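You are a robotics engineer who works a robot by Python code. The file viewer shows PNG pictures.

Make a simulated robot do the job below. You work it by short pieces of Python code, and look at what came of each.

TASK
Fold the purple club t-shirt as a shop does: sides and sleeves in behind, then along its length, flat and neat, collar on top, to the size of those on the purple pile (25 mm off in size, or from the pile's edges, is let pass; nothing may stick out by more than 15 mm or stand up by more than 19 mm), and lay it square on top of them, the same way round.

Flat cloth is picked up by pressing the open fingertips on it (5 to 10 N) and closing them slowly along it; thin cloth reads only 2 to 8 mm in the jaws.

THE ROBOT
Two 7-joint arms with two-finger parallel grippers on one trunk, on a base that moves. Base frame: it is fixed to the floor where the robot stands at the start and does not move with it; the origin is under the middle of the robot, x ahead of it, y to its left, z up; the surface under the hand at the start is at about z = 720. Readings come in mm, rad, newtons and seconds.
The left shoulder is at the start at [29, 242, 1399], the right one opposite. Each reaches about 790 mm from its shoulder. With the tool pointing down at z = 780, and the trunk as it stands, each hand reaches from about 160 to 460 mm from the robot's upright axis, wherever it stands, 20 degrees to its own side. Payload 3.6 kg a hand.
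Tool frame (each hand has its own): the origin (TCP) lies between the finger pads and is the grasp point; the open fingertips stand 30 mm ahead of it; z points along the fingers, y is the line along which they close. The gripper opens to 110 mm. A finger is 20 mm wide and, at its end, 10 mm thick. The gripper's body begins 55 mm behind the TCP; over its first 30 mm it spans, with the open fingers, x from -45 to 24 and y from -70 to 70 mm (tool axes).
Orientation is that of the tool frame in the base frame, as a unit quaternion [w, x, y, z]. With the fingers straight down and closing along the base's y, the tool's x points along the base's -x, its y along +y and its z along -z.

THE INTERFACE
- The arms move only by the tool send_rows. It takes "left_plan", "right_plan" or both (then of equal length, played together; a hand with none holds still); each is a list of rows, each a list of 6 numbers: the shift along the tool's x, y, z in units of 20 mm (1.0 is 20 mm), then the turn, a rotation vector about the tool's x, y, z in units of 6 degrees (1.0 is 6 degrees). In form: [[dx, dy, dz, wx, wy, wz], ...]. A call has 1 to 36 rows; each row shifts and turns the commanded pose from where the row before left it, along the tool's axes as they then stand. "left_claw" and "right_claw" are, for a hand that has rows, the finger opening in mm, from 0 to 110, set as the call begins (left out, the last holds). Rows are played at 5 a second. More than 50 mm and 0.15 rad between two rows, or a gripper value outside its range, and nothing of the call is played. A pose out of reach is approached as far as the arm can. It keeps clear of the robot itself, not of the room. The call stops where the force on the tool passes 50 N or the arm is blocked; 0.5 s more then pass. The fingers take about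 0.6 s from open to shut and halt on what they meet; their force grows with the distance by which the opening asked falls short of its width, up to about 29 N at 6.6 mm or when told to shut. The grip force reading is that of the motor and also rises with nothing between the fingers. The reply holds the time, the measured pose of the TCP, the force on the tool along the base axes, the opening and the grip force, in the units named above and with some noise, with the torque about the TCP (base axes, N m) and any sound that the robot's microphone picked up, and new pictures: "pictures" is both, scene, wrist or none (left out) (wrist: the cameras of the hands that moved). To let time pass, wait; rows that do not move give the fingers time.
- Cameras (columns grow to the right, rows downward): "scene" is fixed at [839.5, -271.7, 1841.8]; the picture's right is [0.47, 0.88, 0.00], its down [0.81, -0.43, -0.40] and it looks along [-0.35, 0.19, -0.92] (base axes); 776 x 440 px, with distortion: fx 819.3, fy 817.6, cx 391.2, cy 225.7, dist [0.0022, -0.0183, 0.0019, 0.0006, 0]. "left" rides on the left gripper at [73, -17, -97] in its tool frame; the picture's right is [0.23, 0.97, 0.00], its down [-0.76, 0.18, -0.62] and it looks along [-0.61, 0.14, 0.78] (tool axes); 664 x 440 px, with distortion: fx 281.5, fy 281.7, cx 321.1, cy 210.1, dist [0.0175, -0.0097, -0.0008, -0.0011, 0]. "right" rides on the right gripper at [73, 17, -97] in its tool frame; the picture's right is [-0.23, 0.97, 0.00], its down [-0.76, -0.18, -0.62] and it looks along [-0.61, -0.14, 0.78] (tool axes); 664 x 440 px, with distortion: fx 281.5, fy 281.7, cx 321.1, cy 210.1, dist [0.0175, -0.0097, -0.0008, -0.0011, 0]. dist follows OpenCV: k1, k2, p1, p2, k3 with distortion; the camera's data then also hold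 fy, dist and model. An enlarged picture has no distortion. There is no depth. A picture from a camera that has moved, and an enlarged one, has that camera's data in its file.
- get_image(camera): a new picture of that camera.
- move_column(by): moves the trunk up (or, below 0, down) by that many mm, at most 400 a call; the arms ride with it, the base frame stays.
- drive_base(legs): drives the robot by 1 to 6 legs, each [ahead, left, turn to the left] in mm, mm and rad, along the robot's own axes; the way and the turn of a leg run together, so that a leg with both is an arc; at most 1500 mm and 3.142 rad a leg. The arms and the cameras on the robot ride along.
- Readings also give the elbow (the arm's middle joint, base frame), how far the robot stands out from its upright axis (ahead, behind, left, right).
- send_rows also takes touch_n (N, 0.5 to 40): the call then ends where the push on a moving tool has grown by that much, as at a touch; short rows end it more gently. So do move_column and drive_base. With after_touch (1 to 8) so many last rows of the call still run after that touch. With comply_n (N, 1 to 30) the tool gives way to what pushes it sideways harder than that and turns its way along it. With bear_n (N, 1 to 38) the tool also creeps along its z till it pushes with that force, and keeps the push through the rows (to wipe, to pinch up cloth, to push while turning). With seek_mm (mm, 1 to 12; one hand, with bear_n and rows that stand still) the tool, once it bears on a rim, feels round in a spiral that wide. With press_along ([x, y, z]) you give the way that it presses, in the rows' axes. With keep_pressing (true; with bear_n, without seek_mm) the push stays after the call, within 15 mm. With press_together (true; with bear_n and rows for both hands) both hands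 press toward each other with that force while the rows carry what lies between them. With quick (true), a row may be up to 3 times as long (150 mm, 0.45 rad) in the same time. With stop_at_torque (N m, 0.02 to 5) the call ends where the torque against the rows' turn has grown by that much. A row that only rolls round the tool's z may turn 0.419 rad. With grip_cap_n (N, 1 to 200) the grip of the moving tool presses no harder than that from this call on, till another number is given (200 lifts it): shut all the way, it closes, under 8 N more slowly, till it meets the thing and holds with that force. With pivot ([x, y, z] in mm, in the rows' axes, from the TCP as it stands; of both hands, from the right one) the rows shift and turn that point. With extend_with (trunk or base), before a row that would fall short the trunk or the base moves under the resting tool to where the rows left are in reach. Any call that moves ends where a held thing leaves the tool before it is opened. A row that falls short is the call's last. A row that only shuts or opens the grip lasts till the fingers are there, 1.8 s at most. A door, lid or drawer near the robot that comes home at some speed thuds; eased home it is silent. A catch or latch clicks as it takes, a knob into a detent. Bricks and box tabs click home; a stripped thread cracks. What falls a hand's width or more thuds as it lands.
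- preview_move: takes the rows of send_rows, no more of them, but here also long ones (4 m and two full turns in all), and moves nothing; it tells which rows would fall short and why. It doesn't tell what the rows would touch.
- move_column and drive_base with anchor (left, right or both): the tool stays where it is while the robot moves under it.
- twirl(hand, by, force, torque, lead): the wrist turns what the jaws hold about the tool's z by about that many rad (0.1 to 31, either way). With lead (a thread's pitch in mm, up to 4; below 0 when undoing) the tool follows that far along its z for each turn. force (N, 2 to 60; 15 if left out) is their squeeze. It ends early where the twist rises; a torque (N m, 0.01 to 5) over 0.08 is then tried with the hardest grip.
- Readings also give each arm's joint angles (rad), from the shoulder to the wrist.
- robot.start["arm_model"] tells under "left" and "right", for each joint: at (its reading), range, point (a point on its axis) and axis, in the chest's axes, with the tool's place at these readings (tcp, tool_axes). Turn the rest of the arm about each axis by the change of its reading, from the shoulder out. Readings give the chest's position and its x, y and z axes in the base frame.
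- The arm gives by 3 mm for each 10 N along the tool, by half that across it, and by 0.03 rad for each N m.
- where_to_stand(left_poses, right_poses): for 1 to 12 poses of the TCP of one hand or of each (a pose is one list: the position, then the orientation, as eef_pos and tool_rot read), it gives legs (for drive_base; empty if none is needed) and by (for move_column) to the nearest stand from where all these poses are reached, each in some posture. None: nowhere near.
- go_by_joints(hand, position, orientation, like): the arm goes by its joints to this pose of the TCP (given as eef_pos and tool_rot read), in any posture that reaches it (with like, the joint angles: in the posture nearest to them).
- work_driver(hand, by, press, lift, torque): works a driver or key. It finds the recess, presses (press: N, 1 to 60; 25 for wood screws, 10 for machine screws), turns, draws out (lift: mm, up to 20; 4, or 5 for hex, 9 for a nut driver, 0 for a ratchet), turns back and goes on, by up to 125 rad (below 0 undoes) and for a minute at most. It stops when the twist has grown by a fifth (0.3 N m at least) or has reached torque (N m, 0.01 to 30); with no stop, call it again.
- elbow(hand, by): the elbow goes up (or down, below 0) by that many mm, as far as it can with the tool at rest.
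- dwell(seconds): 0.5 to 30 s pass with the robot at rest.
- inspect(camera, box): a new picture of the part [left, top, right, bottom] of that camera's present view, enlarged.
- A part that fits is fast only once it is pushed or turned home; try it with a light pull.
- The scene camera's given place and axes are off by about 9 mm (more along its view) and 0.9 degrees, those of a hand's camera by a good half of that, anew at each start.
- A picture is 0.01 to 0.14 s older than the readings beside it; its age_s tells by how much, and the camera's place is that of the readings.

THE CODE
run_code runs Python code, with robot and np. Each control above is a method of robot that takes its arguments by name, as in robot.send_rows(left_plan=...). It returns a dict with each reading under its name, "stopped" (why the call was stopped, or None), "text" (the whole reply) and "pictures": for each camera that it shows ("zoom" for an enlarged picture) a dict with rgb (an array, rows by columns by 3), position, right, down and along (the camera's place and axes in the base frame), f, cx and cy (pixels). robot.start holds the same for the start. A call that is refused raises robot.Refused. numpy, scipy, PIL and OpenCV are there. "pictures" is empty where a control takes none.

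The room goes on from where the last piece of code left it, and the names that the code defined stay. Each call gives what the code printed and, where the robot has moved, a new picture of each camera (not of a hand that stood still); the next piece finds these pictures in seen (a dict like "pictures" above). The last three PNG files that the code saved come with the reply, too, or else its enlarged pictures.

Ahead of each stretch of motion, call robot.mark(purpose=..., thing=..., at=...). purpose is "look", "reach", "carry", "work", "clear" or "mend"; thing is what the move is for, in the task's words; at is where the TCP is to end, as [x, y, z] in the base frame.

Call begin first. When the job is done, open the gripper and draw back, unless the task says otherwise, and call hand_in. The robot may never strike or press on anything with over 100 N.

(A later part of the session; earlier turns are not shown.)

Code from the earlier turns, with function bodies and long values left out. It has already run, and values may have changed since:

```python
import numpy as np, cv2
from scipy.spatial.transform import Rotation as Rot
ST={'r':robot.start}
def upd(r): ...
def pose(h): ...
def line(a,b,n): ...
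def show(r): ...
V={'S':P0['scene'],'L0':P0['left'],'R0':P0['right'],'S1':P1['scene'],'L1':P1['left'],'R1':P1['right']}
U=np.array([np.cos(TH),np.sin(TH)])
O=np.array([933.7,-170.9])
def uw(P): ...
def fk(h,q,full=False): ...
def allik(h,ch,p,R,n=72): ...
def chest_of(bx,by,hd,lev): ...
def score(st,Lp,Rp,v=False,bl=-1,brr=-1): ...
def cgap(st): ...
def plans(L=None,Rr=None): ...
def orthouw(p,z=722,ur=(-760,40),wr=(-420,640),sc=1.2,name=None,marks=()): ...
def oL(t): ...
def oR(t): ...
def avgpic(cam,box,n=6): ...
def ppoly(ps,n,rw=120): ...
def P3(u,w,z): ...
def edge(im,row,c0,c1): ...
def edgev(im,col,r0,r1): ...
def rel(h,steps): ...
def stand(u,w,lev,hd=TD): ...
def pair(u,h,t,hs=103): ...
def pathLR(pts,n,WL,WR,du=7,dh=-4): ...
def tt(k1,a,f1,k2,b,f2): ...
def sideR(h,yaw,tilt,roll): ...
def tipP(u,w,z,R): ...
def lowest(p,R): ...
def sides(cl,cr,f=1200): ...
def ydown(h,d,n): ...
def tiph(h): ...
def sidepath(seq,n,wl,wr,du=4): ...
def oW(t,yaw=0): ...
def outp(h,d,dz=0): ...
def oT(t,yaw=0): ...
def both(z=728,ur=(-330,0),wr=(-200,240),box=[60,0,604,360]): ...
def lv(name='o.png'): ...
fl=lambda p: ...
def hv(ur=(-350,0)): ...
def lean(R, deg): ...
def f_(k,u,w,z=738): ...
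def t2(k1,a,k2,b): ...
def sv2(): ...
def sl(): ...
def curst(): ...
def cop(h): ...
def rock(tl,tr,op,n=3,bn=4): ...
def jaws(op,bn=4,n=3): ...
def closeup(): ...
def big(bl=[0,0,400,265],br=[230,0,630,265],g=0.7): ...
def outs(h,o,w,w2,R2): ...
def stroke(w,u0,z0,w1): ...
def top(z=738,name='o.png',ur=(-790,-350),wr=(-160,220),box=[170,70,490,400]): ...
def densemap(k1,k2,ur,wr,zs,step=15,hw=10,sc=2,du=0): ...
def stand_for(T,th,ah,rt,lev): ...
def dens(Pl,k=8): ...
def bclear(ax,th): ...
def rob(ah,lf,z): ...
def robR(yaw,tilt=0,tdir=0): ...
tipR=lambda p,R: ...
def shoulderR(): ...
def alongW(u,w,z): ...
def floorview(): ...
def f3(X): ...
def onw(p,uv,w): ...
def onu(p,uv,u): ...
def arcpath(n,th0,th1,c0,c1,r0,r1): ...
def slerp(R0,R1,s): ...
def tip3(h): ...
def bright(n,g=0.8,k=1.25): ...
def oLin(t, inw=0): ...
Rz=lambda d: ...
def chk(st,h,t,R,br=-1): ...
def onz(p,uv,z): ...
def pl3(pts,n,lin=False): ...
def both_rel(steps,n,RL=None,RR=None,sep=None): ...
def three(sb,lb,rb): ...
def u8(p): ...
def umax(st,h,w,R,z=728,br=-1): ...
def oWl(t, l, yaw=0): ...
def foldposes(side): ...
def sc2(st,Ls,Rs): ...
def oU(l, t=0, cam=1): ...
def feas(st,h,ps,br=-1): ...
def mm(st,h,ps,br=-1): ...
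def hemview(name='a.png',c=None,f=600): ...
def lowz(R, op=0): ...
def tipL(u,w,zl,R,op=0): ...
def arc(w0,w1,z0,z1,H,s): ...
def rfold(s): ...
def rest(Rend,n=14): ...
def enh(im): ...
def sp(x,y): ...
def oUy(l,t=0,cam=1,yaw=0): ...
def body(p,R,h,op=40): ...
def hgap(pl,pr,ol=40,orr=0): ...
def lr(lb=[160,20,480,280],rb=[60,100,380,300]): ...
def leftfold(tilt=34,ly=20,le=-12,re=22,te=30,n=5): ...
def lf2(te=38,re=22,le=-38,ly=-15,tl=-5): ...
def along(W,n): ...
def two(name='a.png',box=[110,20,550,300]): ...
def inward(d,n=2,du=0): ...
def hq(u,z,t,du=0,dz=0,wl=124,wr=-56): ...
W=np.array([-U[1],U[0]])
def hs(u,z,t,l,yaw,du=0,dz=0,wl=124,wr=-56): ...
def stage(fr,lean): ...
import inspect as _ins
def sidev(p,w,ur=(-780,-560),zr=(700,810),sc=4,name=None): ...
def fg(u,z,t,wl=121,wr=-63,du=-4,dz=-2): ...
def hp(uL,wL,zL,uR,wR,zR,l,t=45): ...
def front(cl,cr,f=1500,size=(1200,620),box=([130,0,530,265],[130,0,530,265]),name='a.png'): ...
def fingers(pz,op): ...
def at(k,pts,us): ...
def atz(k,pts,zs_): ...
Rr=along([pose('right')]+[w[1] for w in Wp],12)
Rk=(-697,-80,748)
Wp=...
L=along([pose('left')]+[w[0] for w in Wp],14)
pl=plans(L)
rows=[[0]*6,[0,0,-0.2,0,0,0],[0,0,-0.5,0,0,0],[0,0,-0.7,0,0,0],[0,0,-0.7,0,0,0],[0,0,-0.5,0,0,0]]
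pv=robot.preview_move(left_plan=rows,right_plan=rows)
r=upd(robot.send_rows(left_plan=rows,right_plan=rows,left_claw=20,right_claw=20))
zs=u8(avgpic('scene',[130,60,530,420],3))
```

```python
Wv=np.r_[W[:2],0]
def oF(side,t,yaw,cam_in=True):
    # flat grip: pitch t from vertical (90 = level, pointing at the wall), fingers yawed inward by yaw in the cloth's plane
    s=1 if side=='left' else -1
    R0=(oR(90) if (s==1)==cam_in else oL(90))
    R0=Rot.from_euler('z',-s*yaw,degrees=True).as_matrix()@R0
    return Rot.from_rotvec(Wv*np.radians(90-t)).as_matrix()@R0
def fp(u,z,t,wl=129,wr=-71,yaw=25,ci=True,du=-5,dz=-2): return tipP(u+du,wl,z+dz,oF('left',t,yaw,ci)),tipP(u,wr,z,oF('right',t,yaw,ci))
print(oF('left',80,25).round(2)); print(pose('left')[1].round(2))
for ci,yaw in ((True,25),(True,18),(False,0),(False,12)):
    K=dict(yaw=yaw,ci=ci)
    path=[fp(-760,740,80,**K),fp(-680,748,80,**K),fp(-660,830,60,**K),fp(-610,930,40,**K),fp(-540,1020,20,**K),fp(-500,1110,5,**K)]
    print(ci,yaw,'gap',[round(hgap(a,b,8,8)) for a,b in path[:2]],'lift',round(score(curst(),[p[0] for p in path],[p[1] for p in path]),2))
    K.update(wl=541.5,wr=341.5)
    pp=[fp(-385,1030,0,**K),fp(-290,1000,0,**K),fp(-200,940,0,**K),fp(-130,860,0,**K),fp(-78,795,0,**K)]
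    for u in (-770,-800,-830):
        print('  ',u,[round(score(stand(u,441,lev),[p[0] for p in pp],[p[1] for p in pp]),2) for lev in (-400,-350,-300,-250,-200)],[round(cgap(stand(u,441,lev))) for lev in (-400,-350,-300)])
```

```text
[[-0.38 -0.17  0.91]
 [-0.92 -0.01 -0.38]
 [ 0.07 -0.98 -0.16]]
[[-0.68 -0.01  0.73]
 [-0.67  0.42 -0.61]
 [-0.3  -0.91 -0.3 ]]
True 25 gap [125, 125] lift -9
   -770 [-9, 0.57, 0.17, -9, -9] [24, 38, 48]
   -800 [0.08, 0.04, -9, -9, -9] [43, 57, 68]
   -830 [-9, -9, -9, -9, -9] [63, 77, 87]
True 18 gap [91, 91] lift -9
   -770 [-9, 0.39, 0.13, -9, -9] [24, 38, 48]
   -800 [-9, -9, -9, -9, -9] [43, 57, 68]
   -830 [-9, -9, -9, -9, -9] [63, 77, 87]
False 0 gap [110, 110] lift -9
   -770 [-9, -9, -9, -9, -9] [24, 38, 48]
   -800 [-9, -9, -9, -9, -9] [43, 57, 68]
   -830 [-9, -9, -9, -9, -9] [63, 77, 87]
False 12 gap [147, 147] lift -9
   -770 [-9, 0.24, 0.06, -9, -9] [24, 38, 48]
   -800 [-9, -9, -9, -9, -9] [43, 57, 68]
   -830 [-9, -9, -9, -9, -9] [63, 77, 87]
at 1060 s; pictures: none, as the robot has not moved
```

```python
K=dict(yaw=25,ci=True)
path=[fp(-760,740,80,**K),fp(-680,748,80,**K),fp(-670,830,62,**K),fp(-635,920,44,**K),fp(-580,1000,28,**K),fp(-520,1060,15,**K),fp(-500,1110,10,**K)]
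score(curst(),[p[0] for p in path],[p[1] for p in path],True)
print(curst())
print(robot.preview_move(**plans([p[0] for p in path],[p[1] for p in path]))['text'][:900])
for yaw in (25,32):
    K=dict(yaw=yaw,ci=True,wl=541.5,wr=341.5)
    pp=[fp(-385,1080,0,**K),fp(-385,1030,0,**K),fp(-290,1000,0,**K),fp(-200,940,0,**K),fp(-130,860,0,**K),fp(-78,795,0,**K),fp(-65,850,0,**K)]
    print(yaw,score(stand(-770,441,-350),[p[0] for p in pp],[p[1] for p in pp],True))
```

```text
L ext 464 [ 0.8  0.6 -2.1  1.6 -0.8 -1.4 -1.9] [-38. 205. 987.] | R ext 465 [ 0.9  0.6 -2.1  1.6 -0.7 -1.5 -1.9] [   6. -569.  989.] | arms 225 trunk 325
  L ext 490 [ 1.   0.5 -2.1  1.4 -0.8 -1.3 -1.9] [  -3.  190. 1005.] | R ext 491 [ 1.   0.5 -2.1  1.4 -0.7 -1.3 -1.9] [  36. -553. 1006.] | arms 225 trunk 382
  L ext 394 [ 1.3  0.7 -2.1  1.9 -0.3 -1.  -2.2] [  28.  238. 1099.] | R ext 396 [ 1.3  0.7 -2.1  1.9 -0.2 -1.  -2.2] [  66. -603. 1095.] | arms 225 trunk 381
  L ext 374 [ 0.6  0.5 -0.6  2.   0.9 -1.4  2.6] [-66. 184. 956.] | R ext 377 [ 0.6  0.5 -0.6  2.   0.9 -1.4  2.6] [ -22. -562.  964.] | arms 225 trunk 402
  L ext 445 [ 0.9  0.  -0.1  1.7  1.3 -2.3  2.7] [ 27.  55. 988.] | R ext 449 [ 0.9 -0.  -0.1  1.7  1.2 -2.3  2.6] [  50. -408.  990.] | arms 225 trunk 355
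  L ext 547 [ 1.7  0.4 -1.3  1.1  2.1 -1.5  2.6] [  96.  161. 1204.] | R ext 551 [ 1.7  0.4 -1.3  1.   2.1 -1.6  2.6] [ 130. -512. 1199.] | arms 225 trunk 461
  L ext 590 [ 1.7  0.1 -0.8  0.6  1.9 -2.   2.6] [ 115.   82. 1216.] | R ext 594 [ 1.6  0.  -0.4  0.5  1.5 -2.1  2.6] [ 138. -411. 1211.] | arms 225 trunk 406
(-257.8, -197.0, np.float64(2.635605857601787), -189.60000000000014)
left hand would fall short: row 4, 5, 6, 7 (row 4: joint 3, 5 at its end (1 is at the shoulder); short by 11.0 mm and 0.035 rad; another posture of the arm reaches the last pose; with extend_with the robot looks for a place from which the rows are in reach)
right hand would fall short: row 4, 5, 6, 7 (row 4: joint 3, 5 at its end (1 is at the shoulder); short by 13.0 mm and 0.052 rad; another posture of the arm reaches the last pose; with extend_with the robot looks for a place from which the rows are in reach)
  L ext 350 [ 2.3  0.8 -1.2  2.1  2.8 -1.9 -2.6] [ 460.  700. 1150.] | R ext 355 [ 2.2  0.8 -1.1  2.1  2.8 -1.9 -2.6] [ 506. -192. 1143.] | arms 225 trunk 302
  L ext 319 [ 2.2  0.9 -1.2  2.2  2.7 -1.8 -2.7] [ 461.  710. 1123.] | R ext 324 [ 2.2  0.9 -1.2  2.2  2.7 -1.7 -2.7] [ 499. -207. 1128.] | arms 225 trunk 297
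  L ext 386 [ 1.8  0.7 -1.   1.9  2.6 -2.1 -2.7] [ 508.  674. 1045.] | R ext 391 [ 1.8  0.7 -1.   1.9  2.6 -2.  -2.7] [ 544. -169. 1054.] | arms 225 trunk 387
  L ext 453 [ 1.5  0.4 -0.7  1.6  2.4 -2.5 -2.7] [534. 605. 956.] | R ext 458 [ 1.5  0.4 -0.7  1.6  2.4 -2.5 -2.7] [566. -95. 959.] | arms 225 trunk 463
  L ext 513 [ 2.   0.5 -1.8  1.3  2.5 -1.4  2.7] [ 537.  625. 1079.] | R ext 518 [ 2.   0.5 -1.8  1.3  2.5 -1.4  2.6] [ 570. -112. 1082.] | arms 225 trunk 477
  L ext 567 [ 1.8  0.3 -1.6  0.9  2.3 -1.5  2.5] [ 558.  573. 1015.] | R ext 572 [ 1.8  0.3 -1.6  0.8  2.4 -1.5  2.5] [ 588.  -55. 1022.] | arms 225 trunk 450
  L ext 578 [ 1.8  0.3 -1.3  0.8  2.3 -1.8  2.6] [ 564.  554. 1023.] | R ext 583 [ 1.8  0.2 -1.2  0.7  2.2 -1.8  2.6] [ 591.  -33. 1022.] | arms 225 trunk 438
25 0.06447658164542218
  L ext 339 [ 2.1  0.8 -1.   2.1  2.8 -1.9 -2.6] [ 468.  709. 1108.] | R ext 344 [ 2.2  0.9 -1.1  2.1  2.8 -1.8 -2.7] [ 500. -209. 1120.] | arms 232 trunk 303
  L ext 309 [ 2.1  0.9 -1.1  2.3  2.6 -1.7 -2.7] [ 451.  726. 1096.] | R ext 314 [ 2.   0.9 -1.   2.2  2.6 -1.7 -2.7] [ 501. -218. 1085.] | arms 232 trunk 298
  L ext 379 [ 1.6  0.7 -0.8  2.   2.5 -2.1 -2.7] [ 505.  675. 1005.] | R ext 384 [ 1.6  0.6 -0.7  2.   2.6 -2.2 -2.6] [ 545. -160.  999.] | arms 232 trunk 388
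  L ext 449 [ 1.4  0.4 -0.5  1.7  2.4 -2.5 -2.7] [527. 597. 926.] | R ext 454 [ 1.4  0.4 -0.5  1.6  2.4 -2.5 -2.7] [558. -89. 931.] | arms 232 trunk 462
  L ext 511 [ 1.9  0.6 -1.6  1.3  2.4 -1.4  2.6] [ 530.  642. 1047.] | R ext 516 [ 1.9  0.6 -1.6  1.3  2.5 -1.4  2.6] [ 565. -129. 1053.] | arms 232 trunk 486
  L ext 567 [ 1.8  0.4 -1.6  0.9  2.4 -1.4  2.4] [ 554.  586. 1010.] | R ext 572 [ 1.8  0.4 -1.6  0.8  2.5 -1.5  2.4] [ 584.  -69. 1010.] | arms 232 trunk 457
  L ext 576 [ 1.8  0.3 -1.3  0.8  2.4 -1.7  2.5] [ 560.  569. 1017.] | R ext 581 [ 1.8  0.3 -1.3  0.7  2.3 -1.7  2.5] [ 588.  -50. 1017.] | arms 232 trunk 447
32 0.2557962897840804
at 1060 s; pictures: scene
```

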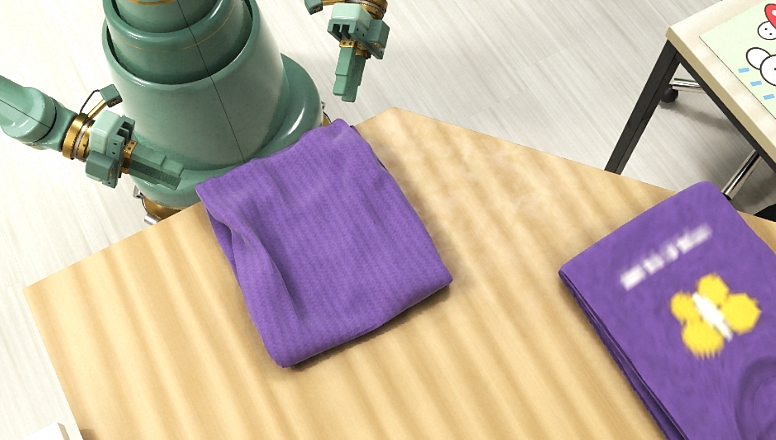

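```python
am=robot.start['arm_model']
for h in ('left','right'):
    js=am[h]['joints'] if isinstance(am[h],dict) and 'joints' in am[h] else am[h]
    try: print(h,[j['range'] for j in js])
    except Exception as e: print(h,str(am[h])[:900])
    print(ST['r'][h+'_joint angles'])
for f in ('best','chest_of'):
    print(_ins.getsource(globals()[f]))
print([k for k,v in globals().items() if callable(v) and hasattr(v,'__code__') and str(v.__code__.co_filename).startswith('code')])
```

```text
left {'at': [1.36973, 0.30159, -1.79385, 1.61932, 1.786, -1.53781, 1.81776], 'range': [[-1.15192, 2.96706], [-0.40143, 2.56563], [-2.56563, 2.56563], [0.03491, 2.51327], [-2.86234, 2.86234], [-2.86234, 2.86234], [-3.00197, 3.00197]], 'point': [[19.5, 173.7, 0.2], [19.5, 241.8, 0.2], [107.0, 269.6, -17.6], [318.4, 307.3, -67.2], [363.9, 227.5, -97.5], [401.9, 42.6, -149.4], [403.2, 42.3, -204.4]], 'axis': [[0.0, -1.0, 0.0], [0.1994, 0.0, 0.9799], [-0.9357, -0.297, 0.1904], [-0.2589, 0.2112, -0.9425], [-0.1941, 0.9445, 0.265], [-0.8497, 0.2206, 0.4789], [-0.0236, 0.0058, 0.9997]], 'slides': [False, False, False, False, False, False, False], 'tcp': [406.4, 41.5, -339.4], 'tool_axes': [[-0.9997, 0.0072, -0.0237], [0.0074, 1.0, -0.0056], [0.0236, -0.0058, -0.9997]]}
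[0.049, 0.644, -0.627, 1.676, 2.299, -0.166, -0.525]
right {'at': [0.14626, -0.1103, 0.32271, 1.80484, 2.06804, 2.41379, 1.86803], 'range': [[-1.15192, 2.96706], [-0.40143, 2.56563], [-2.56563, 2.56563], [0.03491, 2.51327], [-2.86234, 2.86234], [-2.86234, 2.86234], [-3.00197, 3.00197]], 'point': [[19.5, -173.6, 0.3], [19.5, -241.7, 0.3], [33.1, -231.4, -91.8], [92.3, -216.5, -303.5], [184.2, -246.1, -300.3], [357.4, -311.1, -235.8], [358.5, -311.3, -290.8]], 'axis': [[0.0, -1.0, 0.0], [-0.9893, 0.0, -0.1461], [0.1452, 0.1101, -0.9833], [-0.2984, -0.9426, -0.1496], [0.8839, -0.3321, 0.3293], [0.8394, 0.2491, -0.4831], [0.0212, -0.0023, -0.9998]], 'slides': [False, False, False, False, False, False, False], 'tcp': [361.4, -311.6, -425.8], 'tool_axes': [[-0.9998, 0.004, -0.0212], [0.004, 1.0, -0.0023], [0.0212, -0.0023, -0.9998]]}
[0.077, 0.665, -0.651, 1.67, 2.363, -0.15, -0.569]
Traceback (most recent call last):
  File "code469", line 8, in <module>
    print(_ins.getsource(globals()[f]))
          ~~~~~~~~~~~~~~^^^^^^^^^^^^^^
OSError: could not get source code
at 1060 s; pictures: none, as the robot has not moved
```

```python
def chain(h,seq,zmin=840,step=0.42):
    prev=None; hist=[]
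    for st,(p,R) in seq:
        s=allik(h,chest_of(*st),p,R,n=120)
        if s is None: return None,len(hist)
        g=(s['E'][:,2]>zmin)&(s['q'][:,1]>-0.05); q=s['q'][g]; E=s['E'][g]; mg=np.minimum(s['mg'][g][:,[0,1,2,4,5,6]].min(1),np.abs(q[:,5])+0.1)
        if not len(q): return None,len(hist)
        if prev is None: val=mg.copy(); bk=None
        else:
            d=np.abs(q[:,None]-prev[0][None]).max(2); c=np.where(d<step,prev[1][None]-0.002*d,-9); bk=c.argmax(1); val=np.minimum(c.max(1),mg)
            if val.max()<-1: return None,len(hist)
        hist.append((q,E,bk)); prev=(q,val)
    i=prev[1].argmax(); v=prev[1][i]; out=[]
    for q,E,bk in hist[::-1]:
        out.append((q[i],E[i]))
        if bk is not None: i=bk[i]
    return v,out[::-1]
def seqs(yaw,ci,tend=8,Bu=-1190,Bl=-190):
    K=dict(yaw=yaw,ci=ci)
    # (stand u, level, tip u, tip z, pitch); the sideways shift is left out
    key=[(Bu,Bl,-760,740,80),(Bu,Bl,-680,748,80),(Bu,Bl,-670,830,66),(Bu,Bl,-640,920,52),(Bu,Bl,-590,1000,40),(Bu,Bl,-540,1070,32),(Bu,Bl,-540,1110,30),
         (-770,-190,-330,1110,30),(-770,-330,-330,1020,25),(-770,-330,-200,940,18),(-770,-330,-130,860,12),(-770,-330,-78,795,tend)]
    key=np.array(key,float); out=[]
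    for a,b in zip(key[:-1],key[1:]):
        for f in np.linspace(0,1,5)[:-1]: out.append(a*(1-f)+b*f)
    out.append(key[-1])
    return [(stand(k[0],29,k[1]),fp(k[2],k[3],k[4],**K)[0]) for k in out]
for ci in (True,False):
    for yaw in (0,12,25,35,45):
        v,o=chain('left',seqs(yaw,ci))
        if v is None: print(ci,yaw,'breaks at',o)
        else: print(ci,yaw,round(v,2),[o[i][0].round(1).tolist() for i in (0,24,44)],[int(o[i][1][2]) for i in (0,24,44)])
```

```text
True 0 breaks at 27
True 12 breaks at 27
True 25 breaks at 28
True 35 0.13 [[0.5, 0.7, -1.5, 1.5, -1.4, -0.9, -2.0], [1.3, 0.4, -0.7, 1.5, -2.4, 1.7, -1.5], [1.8, 0.4, -1.8, 1.0, -1.3, 1.1, -1.6]] [966, 1111, 1035]
True 45 0.26 [[-0.1, 0.2, -0.2, 1.5, 2.3, -0.7, -0.2], [1.6, 0.7, -1.2, 1.4, 2.1, -1.2, 2.3], [1.6, 0.5, -1.5, 0.9, 2.5, -1.2, 2.0]] [903, 1176, 996]
False 0 0.52 [[0.4, 0.4, -1.6, 1.5, -0.7, -1.6, 0.9], [1.8, 0.4, -1.4, 1.4, 1.7, -1.8, 0.0], [1.8, 0.2, -1.7, 0.9, 2.0, -1.6, -0.3]] [923, 1237, 1046]
False 12 0.64 [[0.5, 0.5, -1.6, 1.6, -0.9, -1.4, 0.9], [1.8, 0.5, -1.4, 1.5, 1.8, -1.6, -0.2], [1.8, 0.3, -1.7, 1.0, 2.1, -1.4, -0.5]] [939, 1226, 1047]
False 25 0.76 [[0.4, 0.6, -1.5, 1.6, -1.2, -1.0, 1.0], [1.6, 0.6, -1.1, 1.5, 1.8, -1.5, -0.4], [1.5, 0.4, -1.1, 1.0, 1.9, -1.6, -0.6]] [950, 1185, 974]
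False 35 0.64 [[0.5, 0.7, -1.5, 1.5, -1.4, -0.9, 1.2], [1.5, 0.6, -1.0, 1.5, 1.8, -1.4, -0.6], [1.3, 0.3, -0.6, 1.0, 1.7, -1.8, -0.7]] [966, 1155, 921]
False 45 0.62 [[-0.1, 0.3, -0.3, 1.5, -1.0, 0.6, -0.7], [1.4, 0.6, -0.9, 1.4, -1.9, 1.4, 1.6], [1.3, 0.3, -0.7, 0.9, -2.2, 1.7, 1.3]] [908, 1136, 922]
at 1060 s; pictures: none, as the robot has not moved
```

```python
KK=dict(yaw=15,ci=False)
PG=fp(-768,744,80,wl=119,wr=-60,**KK)
ch=(np.array(ST['r']['chest position']),np.array(ST['r']['chest axes']).T)
def jpath(h,tgt,qlike,n):
    s=allik(h,ch,*tgt,n=180); qt=s['q'][np.argmin(np.abs(s['q']-qlike).sum(1))]; q0=np.array(ST['r'][h+'_joint angles']); out=[]
    for e in np.linspace(0,1,n+1):
        T_,RT=fk(h,q0*(1-e)+qt*e)[:2]; out.append((ch[1]@T_+ch[0],ch[1]@RT))
    return qt,out
for h,i in (('left',0),('right',1)):
    qt,o=jpath(h,PG[i],np.array([0.5,0.5,-1.6,1.6,-0.9,-1.4,0.9]),8); print(h,qt.round(2))
    for p,R in o:
        t=p+30*R[:,2]; print('  ',np.r_[uw(t),t[2]].round(0),'z',R[:,2].round(2),'x',R[:,0].round(2))
    globals()['JP'+h[0]]=o
```

```text
left [ 0.48  0.56 -1.61  1.6  -0.88 -1.32  0.9 ]
   [-741.  165.  762.] z [ 0.73 -0.61 -0.3 ] x [-0.68 -0.67 -0.3 ]
   [-788.  111.  736.] z [ 0.55 -0.75 -0.38] x [-0.81 -0.36 -0.46]
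   [-838.   84.  695.] z [ 0.36 -0.76 -0.54] x [-0.83  0.01 -0.56]
   [-873.   88.  649.] z [ 0.23 -0.65 -0.72] x [-0.73  0.37 -0.57]
   [-882.  113.  613.] z [ 0.24 -0.45 -0.86] x [-0.56  0.66 -0.5 ]
   [-860.  144.  600.] z [ 0.38 -0.24 -0.89] x [-0.36  0.85 -0.38]
   [-821.  162.  618.] z [ 0.61 -0.09 -0.78] x [-0.17  0.96 -0.24]
   [-783.  153.  669.] z [ 0.85 -0.09 -0.53] x [ 0.02  0.99 -0.13]
   [-773.  119.  742.] z [ 0.96 -0.22 -0.17] x [ 0.21  0.98 -0.04]
right [ 0.5   0.55 -1.63  1.59 -0.85 -1.33  0.91]
   [-735. -114.  764.] z [ 0.68  0.67 -0.3 ] x [-0.74  0.61 -0.3 ]
   [-782.  -58.  739.] z [ 0.48  0.79 -0.38] x [-0.84  0.29 -0.47]
   [-834.  -29.  699.] z [ 0.28  0.8  -0.53] x [-0.82 -0.08 -0.56]
   [-871.  -31.  653.] z [ 0.16  0.68 -0.71] x [-0.7  -0.43 -0.57]
   [-881.  -56.  615.] z [ 0.18  0.48 -0.86] x [-0.5  -0.71 -0.5 ]
   [-860.  -87.  600.] z [ 0.34  0.27 -0.9 ] x [-0.28 -0.88 -0.37]
   [-818. -104.  618.] z [ 0.59  0.15 -0.79] x [-0.08 -0.97 -0.24]
   [-779.  -95.  669.] z [ 0.83  0.16 -0.53] x [ 0.11 -0.99 -0.13]
   [-768.  -60.  744.] z [ 0.94  0.3  -0.17] x [ 0.3  -0.95 -0.04]
at 1060 s; pictures: none, as the robot has not moved
```

```python
def trans(JP,sgn,tips):
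    out=[]
    for (p,R),t in zip(JP[1:],tips):
        u,w,z=t
        out.append(tipP(u+(0 if sgn>0 else 5),29.5+sgn*w,z+(0 if sgn>0 else 2),R))
    return out
tips=[(-765,138,770),(-785,140,776),(-798,138,778),(-805,132,775),(-805,122,768),(-797,110,760),(-786,98,750),(-773,89.5,742)]
TL=trans(JPl,1,tips); TR=trans(JPr,-1,tips); TL[-1]=PG[0]; TR[-1]=PG[1]
L=ppoly([pose('left')]+TL,30); Rr=ppoly([pose('right')]+TR,30)
print(min(hgap(a,b,70,70) for a,b in zip(L,Rr)))
pl=plans(L,Rr); print(np.abs(np.array(pl['left_plan'])[:,3:]).max(), np.linalg.norm(np.array(pl['left_plan'])[:,3:],axis=1).max())
print(robot.preview_move(**pl)['text'][:600])
lift=[fp(-680,748,80,**KK),fp(-670,830,66,**KK),fp(-640,920,52,**KK),fp(-590,1000,40,**KK),fp(-540,1070,32,**KK),fp(-540,1110,30,**KK)]
print(robot.preview_move(**plans(L+[m[0] for m in lift],Rr+[m[1] for m in lift]))['text'][:900])
```

```text
116.98464027689633
0.9562841669007255 1.252970991112512
every row is in reach
every row is in reach
at 1060 s; pictures: scene
```

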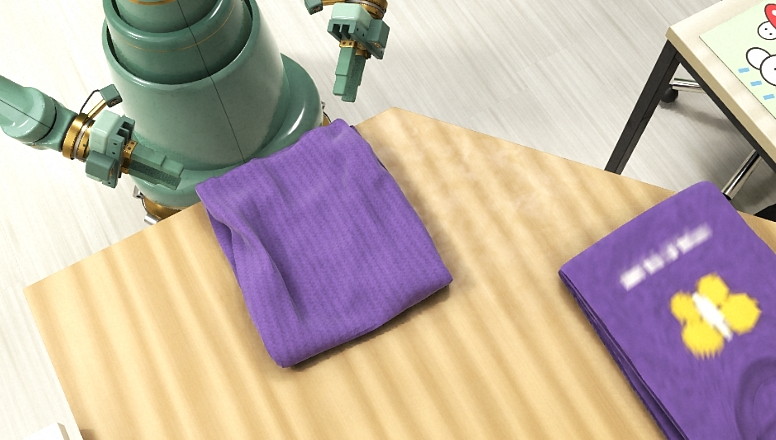

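```python
def uwz(X): 
    X=np.atleast_2d(X); d=X[:,:2]-np.array(O)[:2]; return np.c_[d@U[:2],d@W[:2],X[:,2]]
mx=[]
for a,b in zip(L,Rr):
    A=uwz(np.vstack([body(*a,'left',70),body(*b,'right',70)])); g=A[:,2]<770
    mx.append(round(A[g,0].max()) if g.any() else None)
print(mx)
if max(m for m in mx[3:] if m is not None)<-738:
    robot.mark(purpose="reach",thing="purple club t-shirt: open end of the folded packet, all layers",at=[float(x) for x in fp(-680,760,80,**KK)[0][0]])
    r=upd(robot.send_rows(**pl,left_claw=70,right_claw=70)); show(r); print(tip3('left').round(1),tip3('right').round(1))
    front((-715,100,735),(-710,-45,735),f=1300,box=([170,0,470,240],[170,0,470,240]))
```

```text
[-729, -732, -734, -737, -740, -742, -745, -747, -749, -751, -752, -753, -759, -760, -764, -768, -827, -827, -824, -821, -817, -812, -808, -802, -796, -790, -784, -779, -775, -772]
at 1060 s; pictures: none, as the robot has not moved
```

```python
robot.mark(purpose="reach",thing="purple club t-shirt: open end of the folded packet, all layers",at=[float(x) for x in fp(-680,760,80,**KK)[0][0]])
r=upd(robot.send_rows(**pl,left_claw=70,right_claw=70)); show(r); print(tip3('left').round(1),tip3('right').round(1))
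front((-715,100,735),(-710,-45,735),f=1300,box=([170,0,470,240],[170,0,470,240]))
```

```text
t 1066.3 stopped: None
left [126.9 -78.5 747.3] z [ 0.96 -0.22 -0.17] y [0.18 0.01 0.98] F [-0.2, 0.1, -0.2] open 70.1 grip 0.0 elbow [-77.2, 192.1, 957.0] q [0.635, 0.539, -1.838, 1.604, -0.702, -1.492, 1.028]
right [ 141.  -272.4  749.1] z [ 0.94  0.3  -0.17] y [-0.17 -0.   -0.98] F [-1.0, 0.2, -0.1] open 69.8 grip 0.0 elbow [-26.0, -554.1, 963.0] q [0.71, 0.508, -1.929, 1.597, -0.613, -1.566, 1.075]
base [-257.8, -197.0, 0.046] chest [-210.4, -192.3, 1209.3] [0.9908, 0.0432, -0.1282] travel [-323.0, 440.0] out [430.0, 300.0, 450.0, 440.0]
["left joints allow a turn about the tool's z of: [4.538, -2.269]", "right joints allow a turn about the tool's z of: [2.269, -4.538]"]
[-773.6  119.   742.2] [-767.8  -59.8  744.1]
at 1066 s; pictures: scene, right, left, a.png
```

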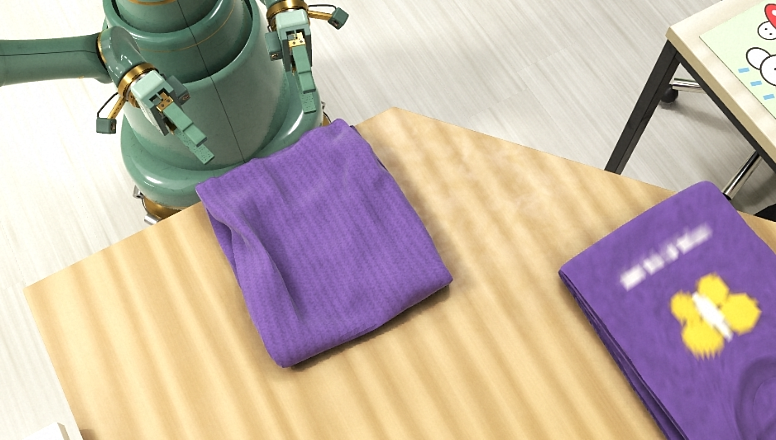

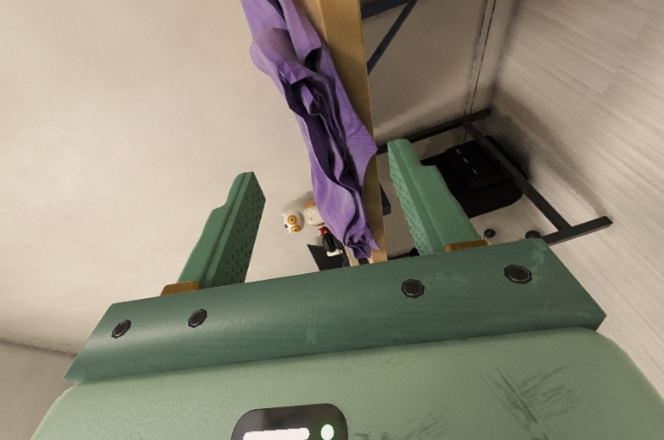

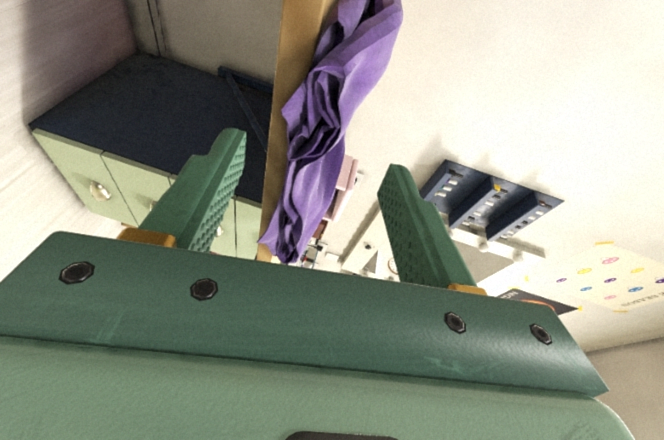

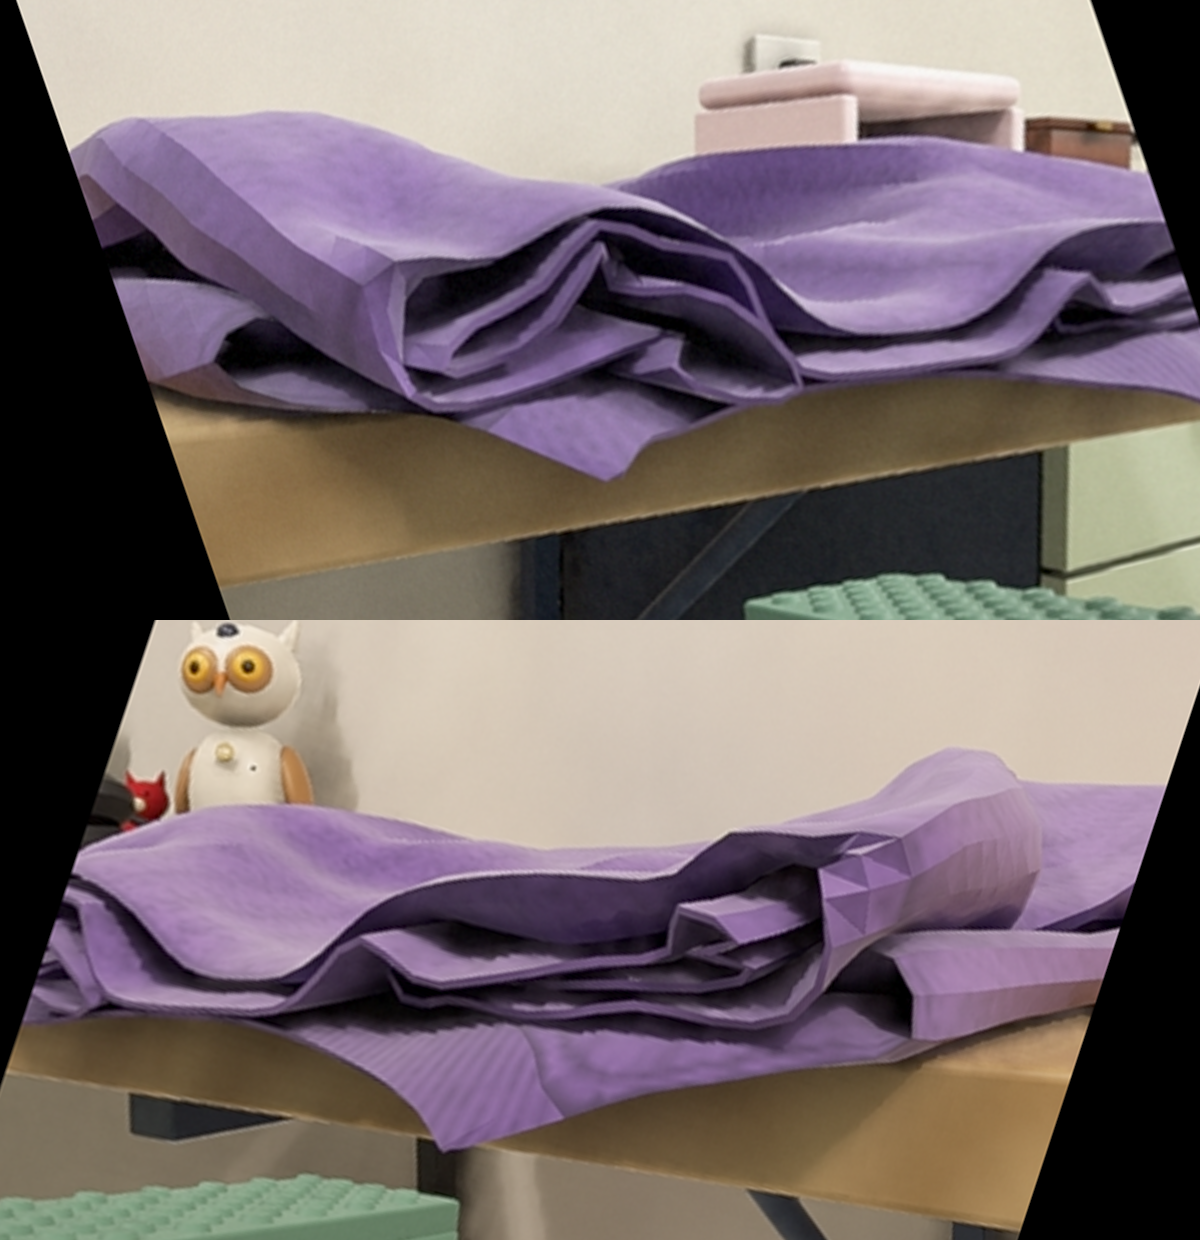

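```python
print('collar tip L',[np.r_[uw(onw(V['L'],(610,480),w)),onw(V['L'],(610,480),w)[2]].round(1).tolist() for w in (105,110,115)])
print('collar tip R',[np.r_[uw(onw(V['R'],(443,530),w)),onw(V['R'],(443,530),w)[2]].round(1).tolist() for w in (-40,-45,-50)])
print(tt('L2',(178,578),1,'L',(215,362),1),tt('R2',(940,675),1,'R',(915,418),1))
at('L',[(230,430),(850,378),(225,582),(1000,450)],(-712,))
at('R',[(1050,445),(120,398),(1000,598),(200,478)],(-707,))
at('L',[(270,113),(600,210),(400,262)],(-722,-640,-600))
at('R',[(950,128),(740,212),(1100,165)],(-718,-650,-560))
print(tt('L',(930,140),1,'R',(950,128),1))
```

```text
collar tip L [[-724.4, 105.0, 710.5], [-731.2, 110.0, 712.1], [-738.0, 115.0, 713.6]]
collar tip R [[-740.5, -40.0, 704.8], [-745.8, -45.0, 706.4], [-751.0, -50.0, 708.0]]
([-726.1, 164.2, 731.4], [[-0.2, 3.6], [0.1, -2.4]]) ([-715.9, -100.0, 723.4], [[0.7, 5.2], [-0.4, -3.5]])
L (230, 430) [[-712.0, 157.0, 721.0]]
L (850, 378) [[-712.0, 41.0, 721.0]]
L (225, 582) [[-712.0, 158.0, 701.0]]
L (1000, 450) [[-712.0, -2.0, 703.0]]
R (1050, 445) [[-707.0, -115.0, 720.0]]
R (120, 398) [[-707.0, 90.0, 711.0]]
R (1000, 598) [[-707.0, -108.0, 699.0]]
R (200, 478) [[-707.0, 62.0, 696.0]]
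L (270, 113) [[-722.0, 155.0, 761.0], [-640.0, 123.0, 770.0], [-600.0, 107.0, 774.0]]
L (600, 210) [[-722.0, 105.0, 750.0], [-640.0, 46.0, 753.0], [-600.0, 17.0, 754.0]]
L (400, 262) [[-722.0, 138.0, 743.0], [-640.0, 96.0, 742.0], [-600.0, 75.0, 741.0]]
R (950, 128) [[-718.0, -105.0, 760.0], [-650.0, -78.0, 766.0], [-560.0, -42.0, 774.0]]
R (740, 212) [[-718.0, -75.0, 750.0], [-650.0, -35.0, 752.0], [-560.0, 18.0, 754.0]]
R (1100, 165) [[-718.0, -123.0, 754.0], [-650.0, -104.0, 758.0], [-560.0, -78.0, 764.0]]
([-634.7, -71.6, 770.9], [[-1.0, 12.7], [-0.8, -18.6]])
at 1066 s; pictures: none, as the robot has not moved
```

```python
RL_,RR_=PG[0][1],PG[1][1]
def fq(uL,wL,zL,uR,wR,zR): return tipP(uL,wL,zL,RL_),tipP(uR,wR,zR,RR_)
Wp=[fq(-750,119,740,-748,-60,737),fq(-714,119,740,-709,-60,737)]
L=ppoly([pose('left')]+[w[0] for w in Wp],7); Rr=ppoly([pose('right')]+[w[1] for w in Wp],7)
r=upd(robot.send_rows(**plans(L,Rr),touch_n=4)); print(r['stopped'],tip3('left').round(1),tip3('right').round(1),r['left_wrist_force'],r['right_wrist_force'])
if not r['stopped']:
    E=fq(-714,119,770,-709,-60,771)
    r=upd(robot.send_rows(**plans(line(pose('left'),E[0],5),line(pose('right'),E[1],5)))); print(r['stopped'],tip3('left').round(1),tip3('right').round(1),r['left_wrist_force'],r['right_wrist_force'])
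front((-718,115,748),(-713,-57,748),f=1000,box=([170,20,470,240],[170,20,470,240]))
```

```text
None [-713.4  118.6  740.1] [-709.3  -60.   737.2] [-0.3, 0.1, -0.5] [-0.9, 0.1, 0.0]
None [-714.3  119.1  770.2] [-707.7  -60.4  771.2] [-0.1, -0.1, -0.7] [-1.0, 0.5, -0.2]
at 1071 s; pictures: scene, right, left, a.png
```

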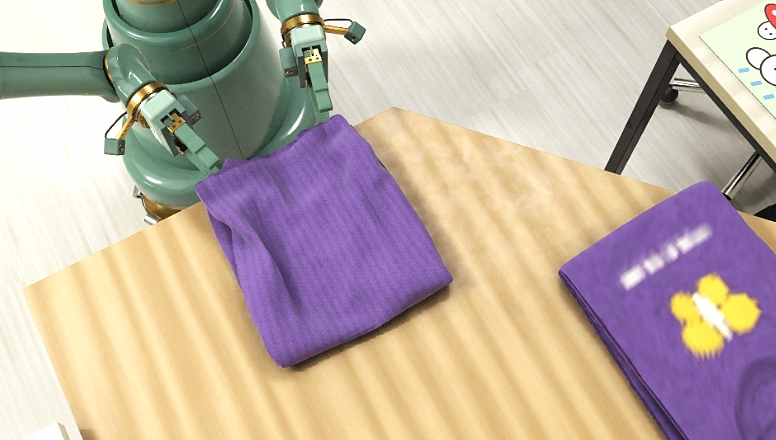

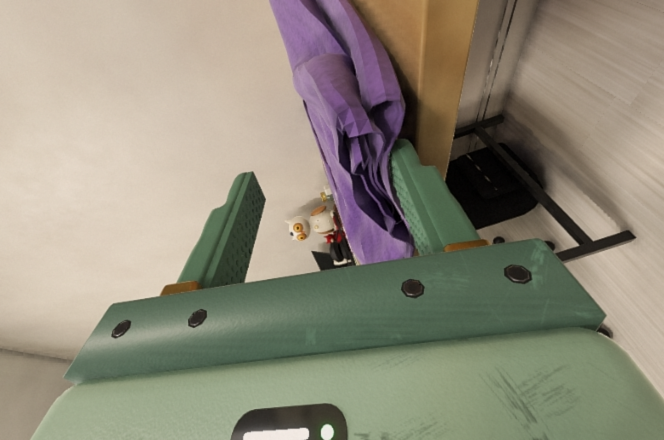

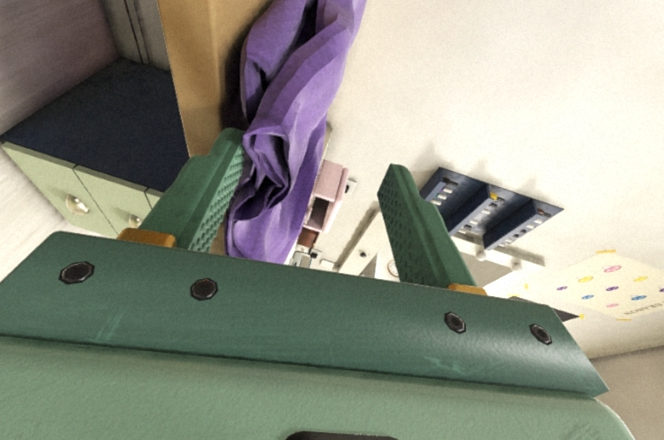

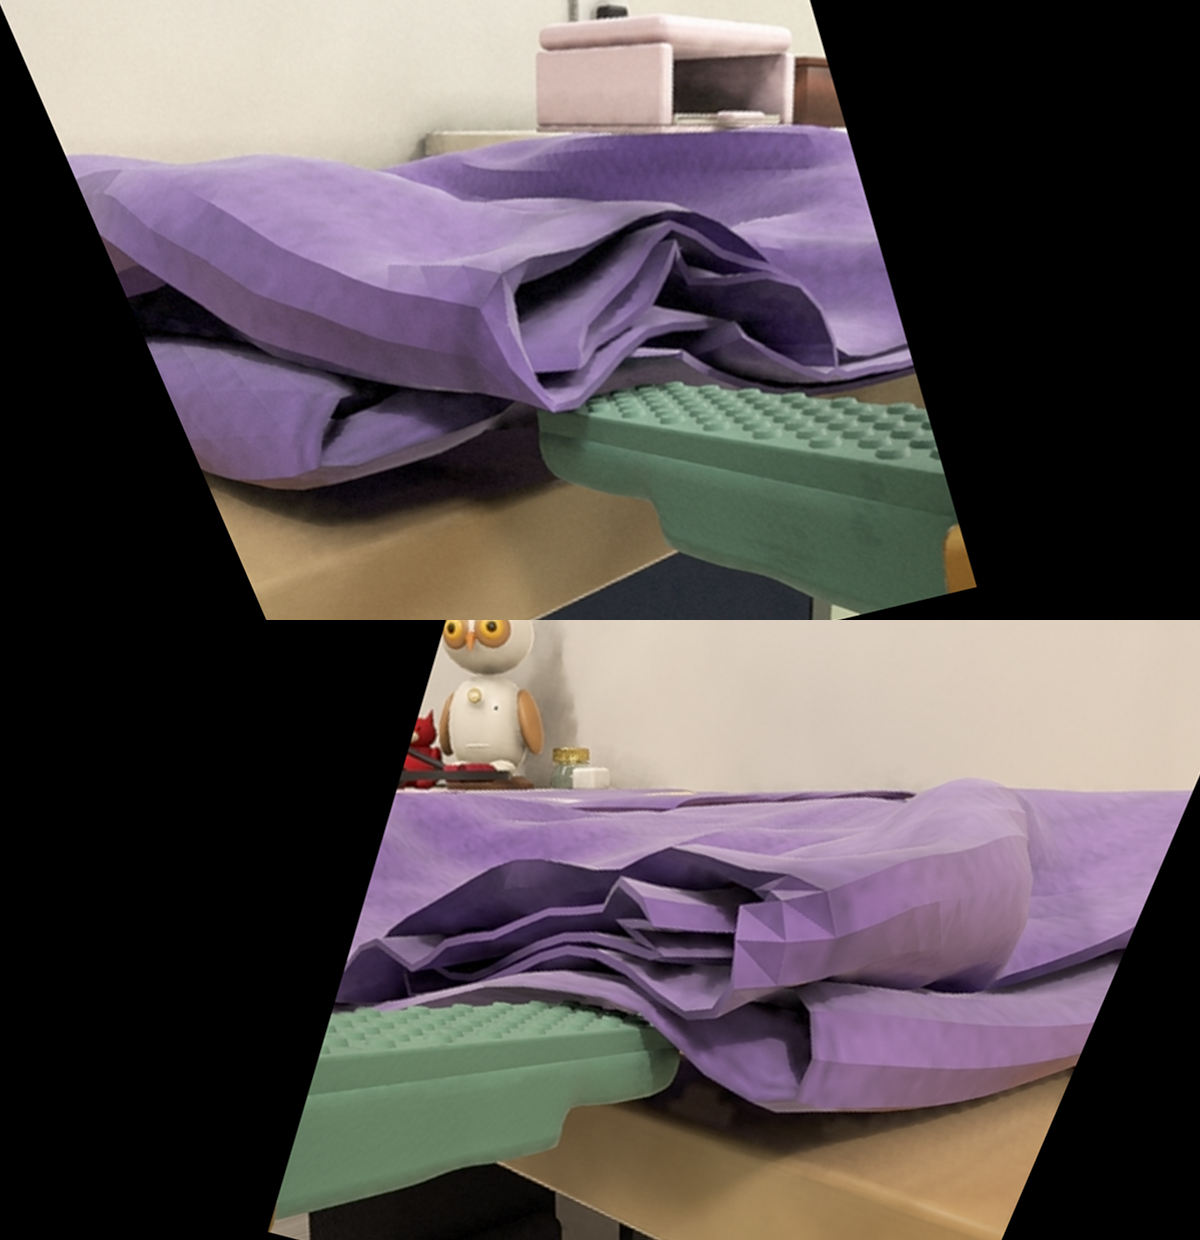

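```python
E=fq(-694,122,769.5,-689,-63,770.5)
r=upd(robot.send_rows(**plans(line(pose('left'),E[0],4),line(pose('right'),E[1],4)),touch_n=4)); print(r['stopped'],tip3('left').round(1),tip3('right').round(1),r['left_wrist_force'],r['right_wrist_force'])
front((-712,120,748),(-707,-62,748),f=900,box=([170,20,470,260],[170,20,470,260]))
zs=u8(avgpic('scene',[130,60,530,420],3)); orthouw(zs,z=742,ur=(-790,-350),wr=(-180,240),sc=2,name='o.png')
```

```text
None [-693.8  122.   769.2] [-689.5  -62.7  770.8] [-0.3, -0.1, -0.5] [-1.4, 0.1, 0.3]
at 1072 s; pictures: scene, right, left, a.png, o.png
```

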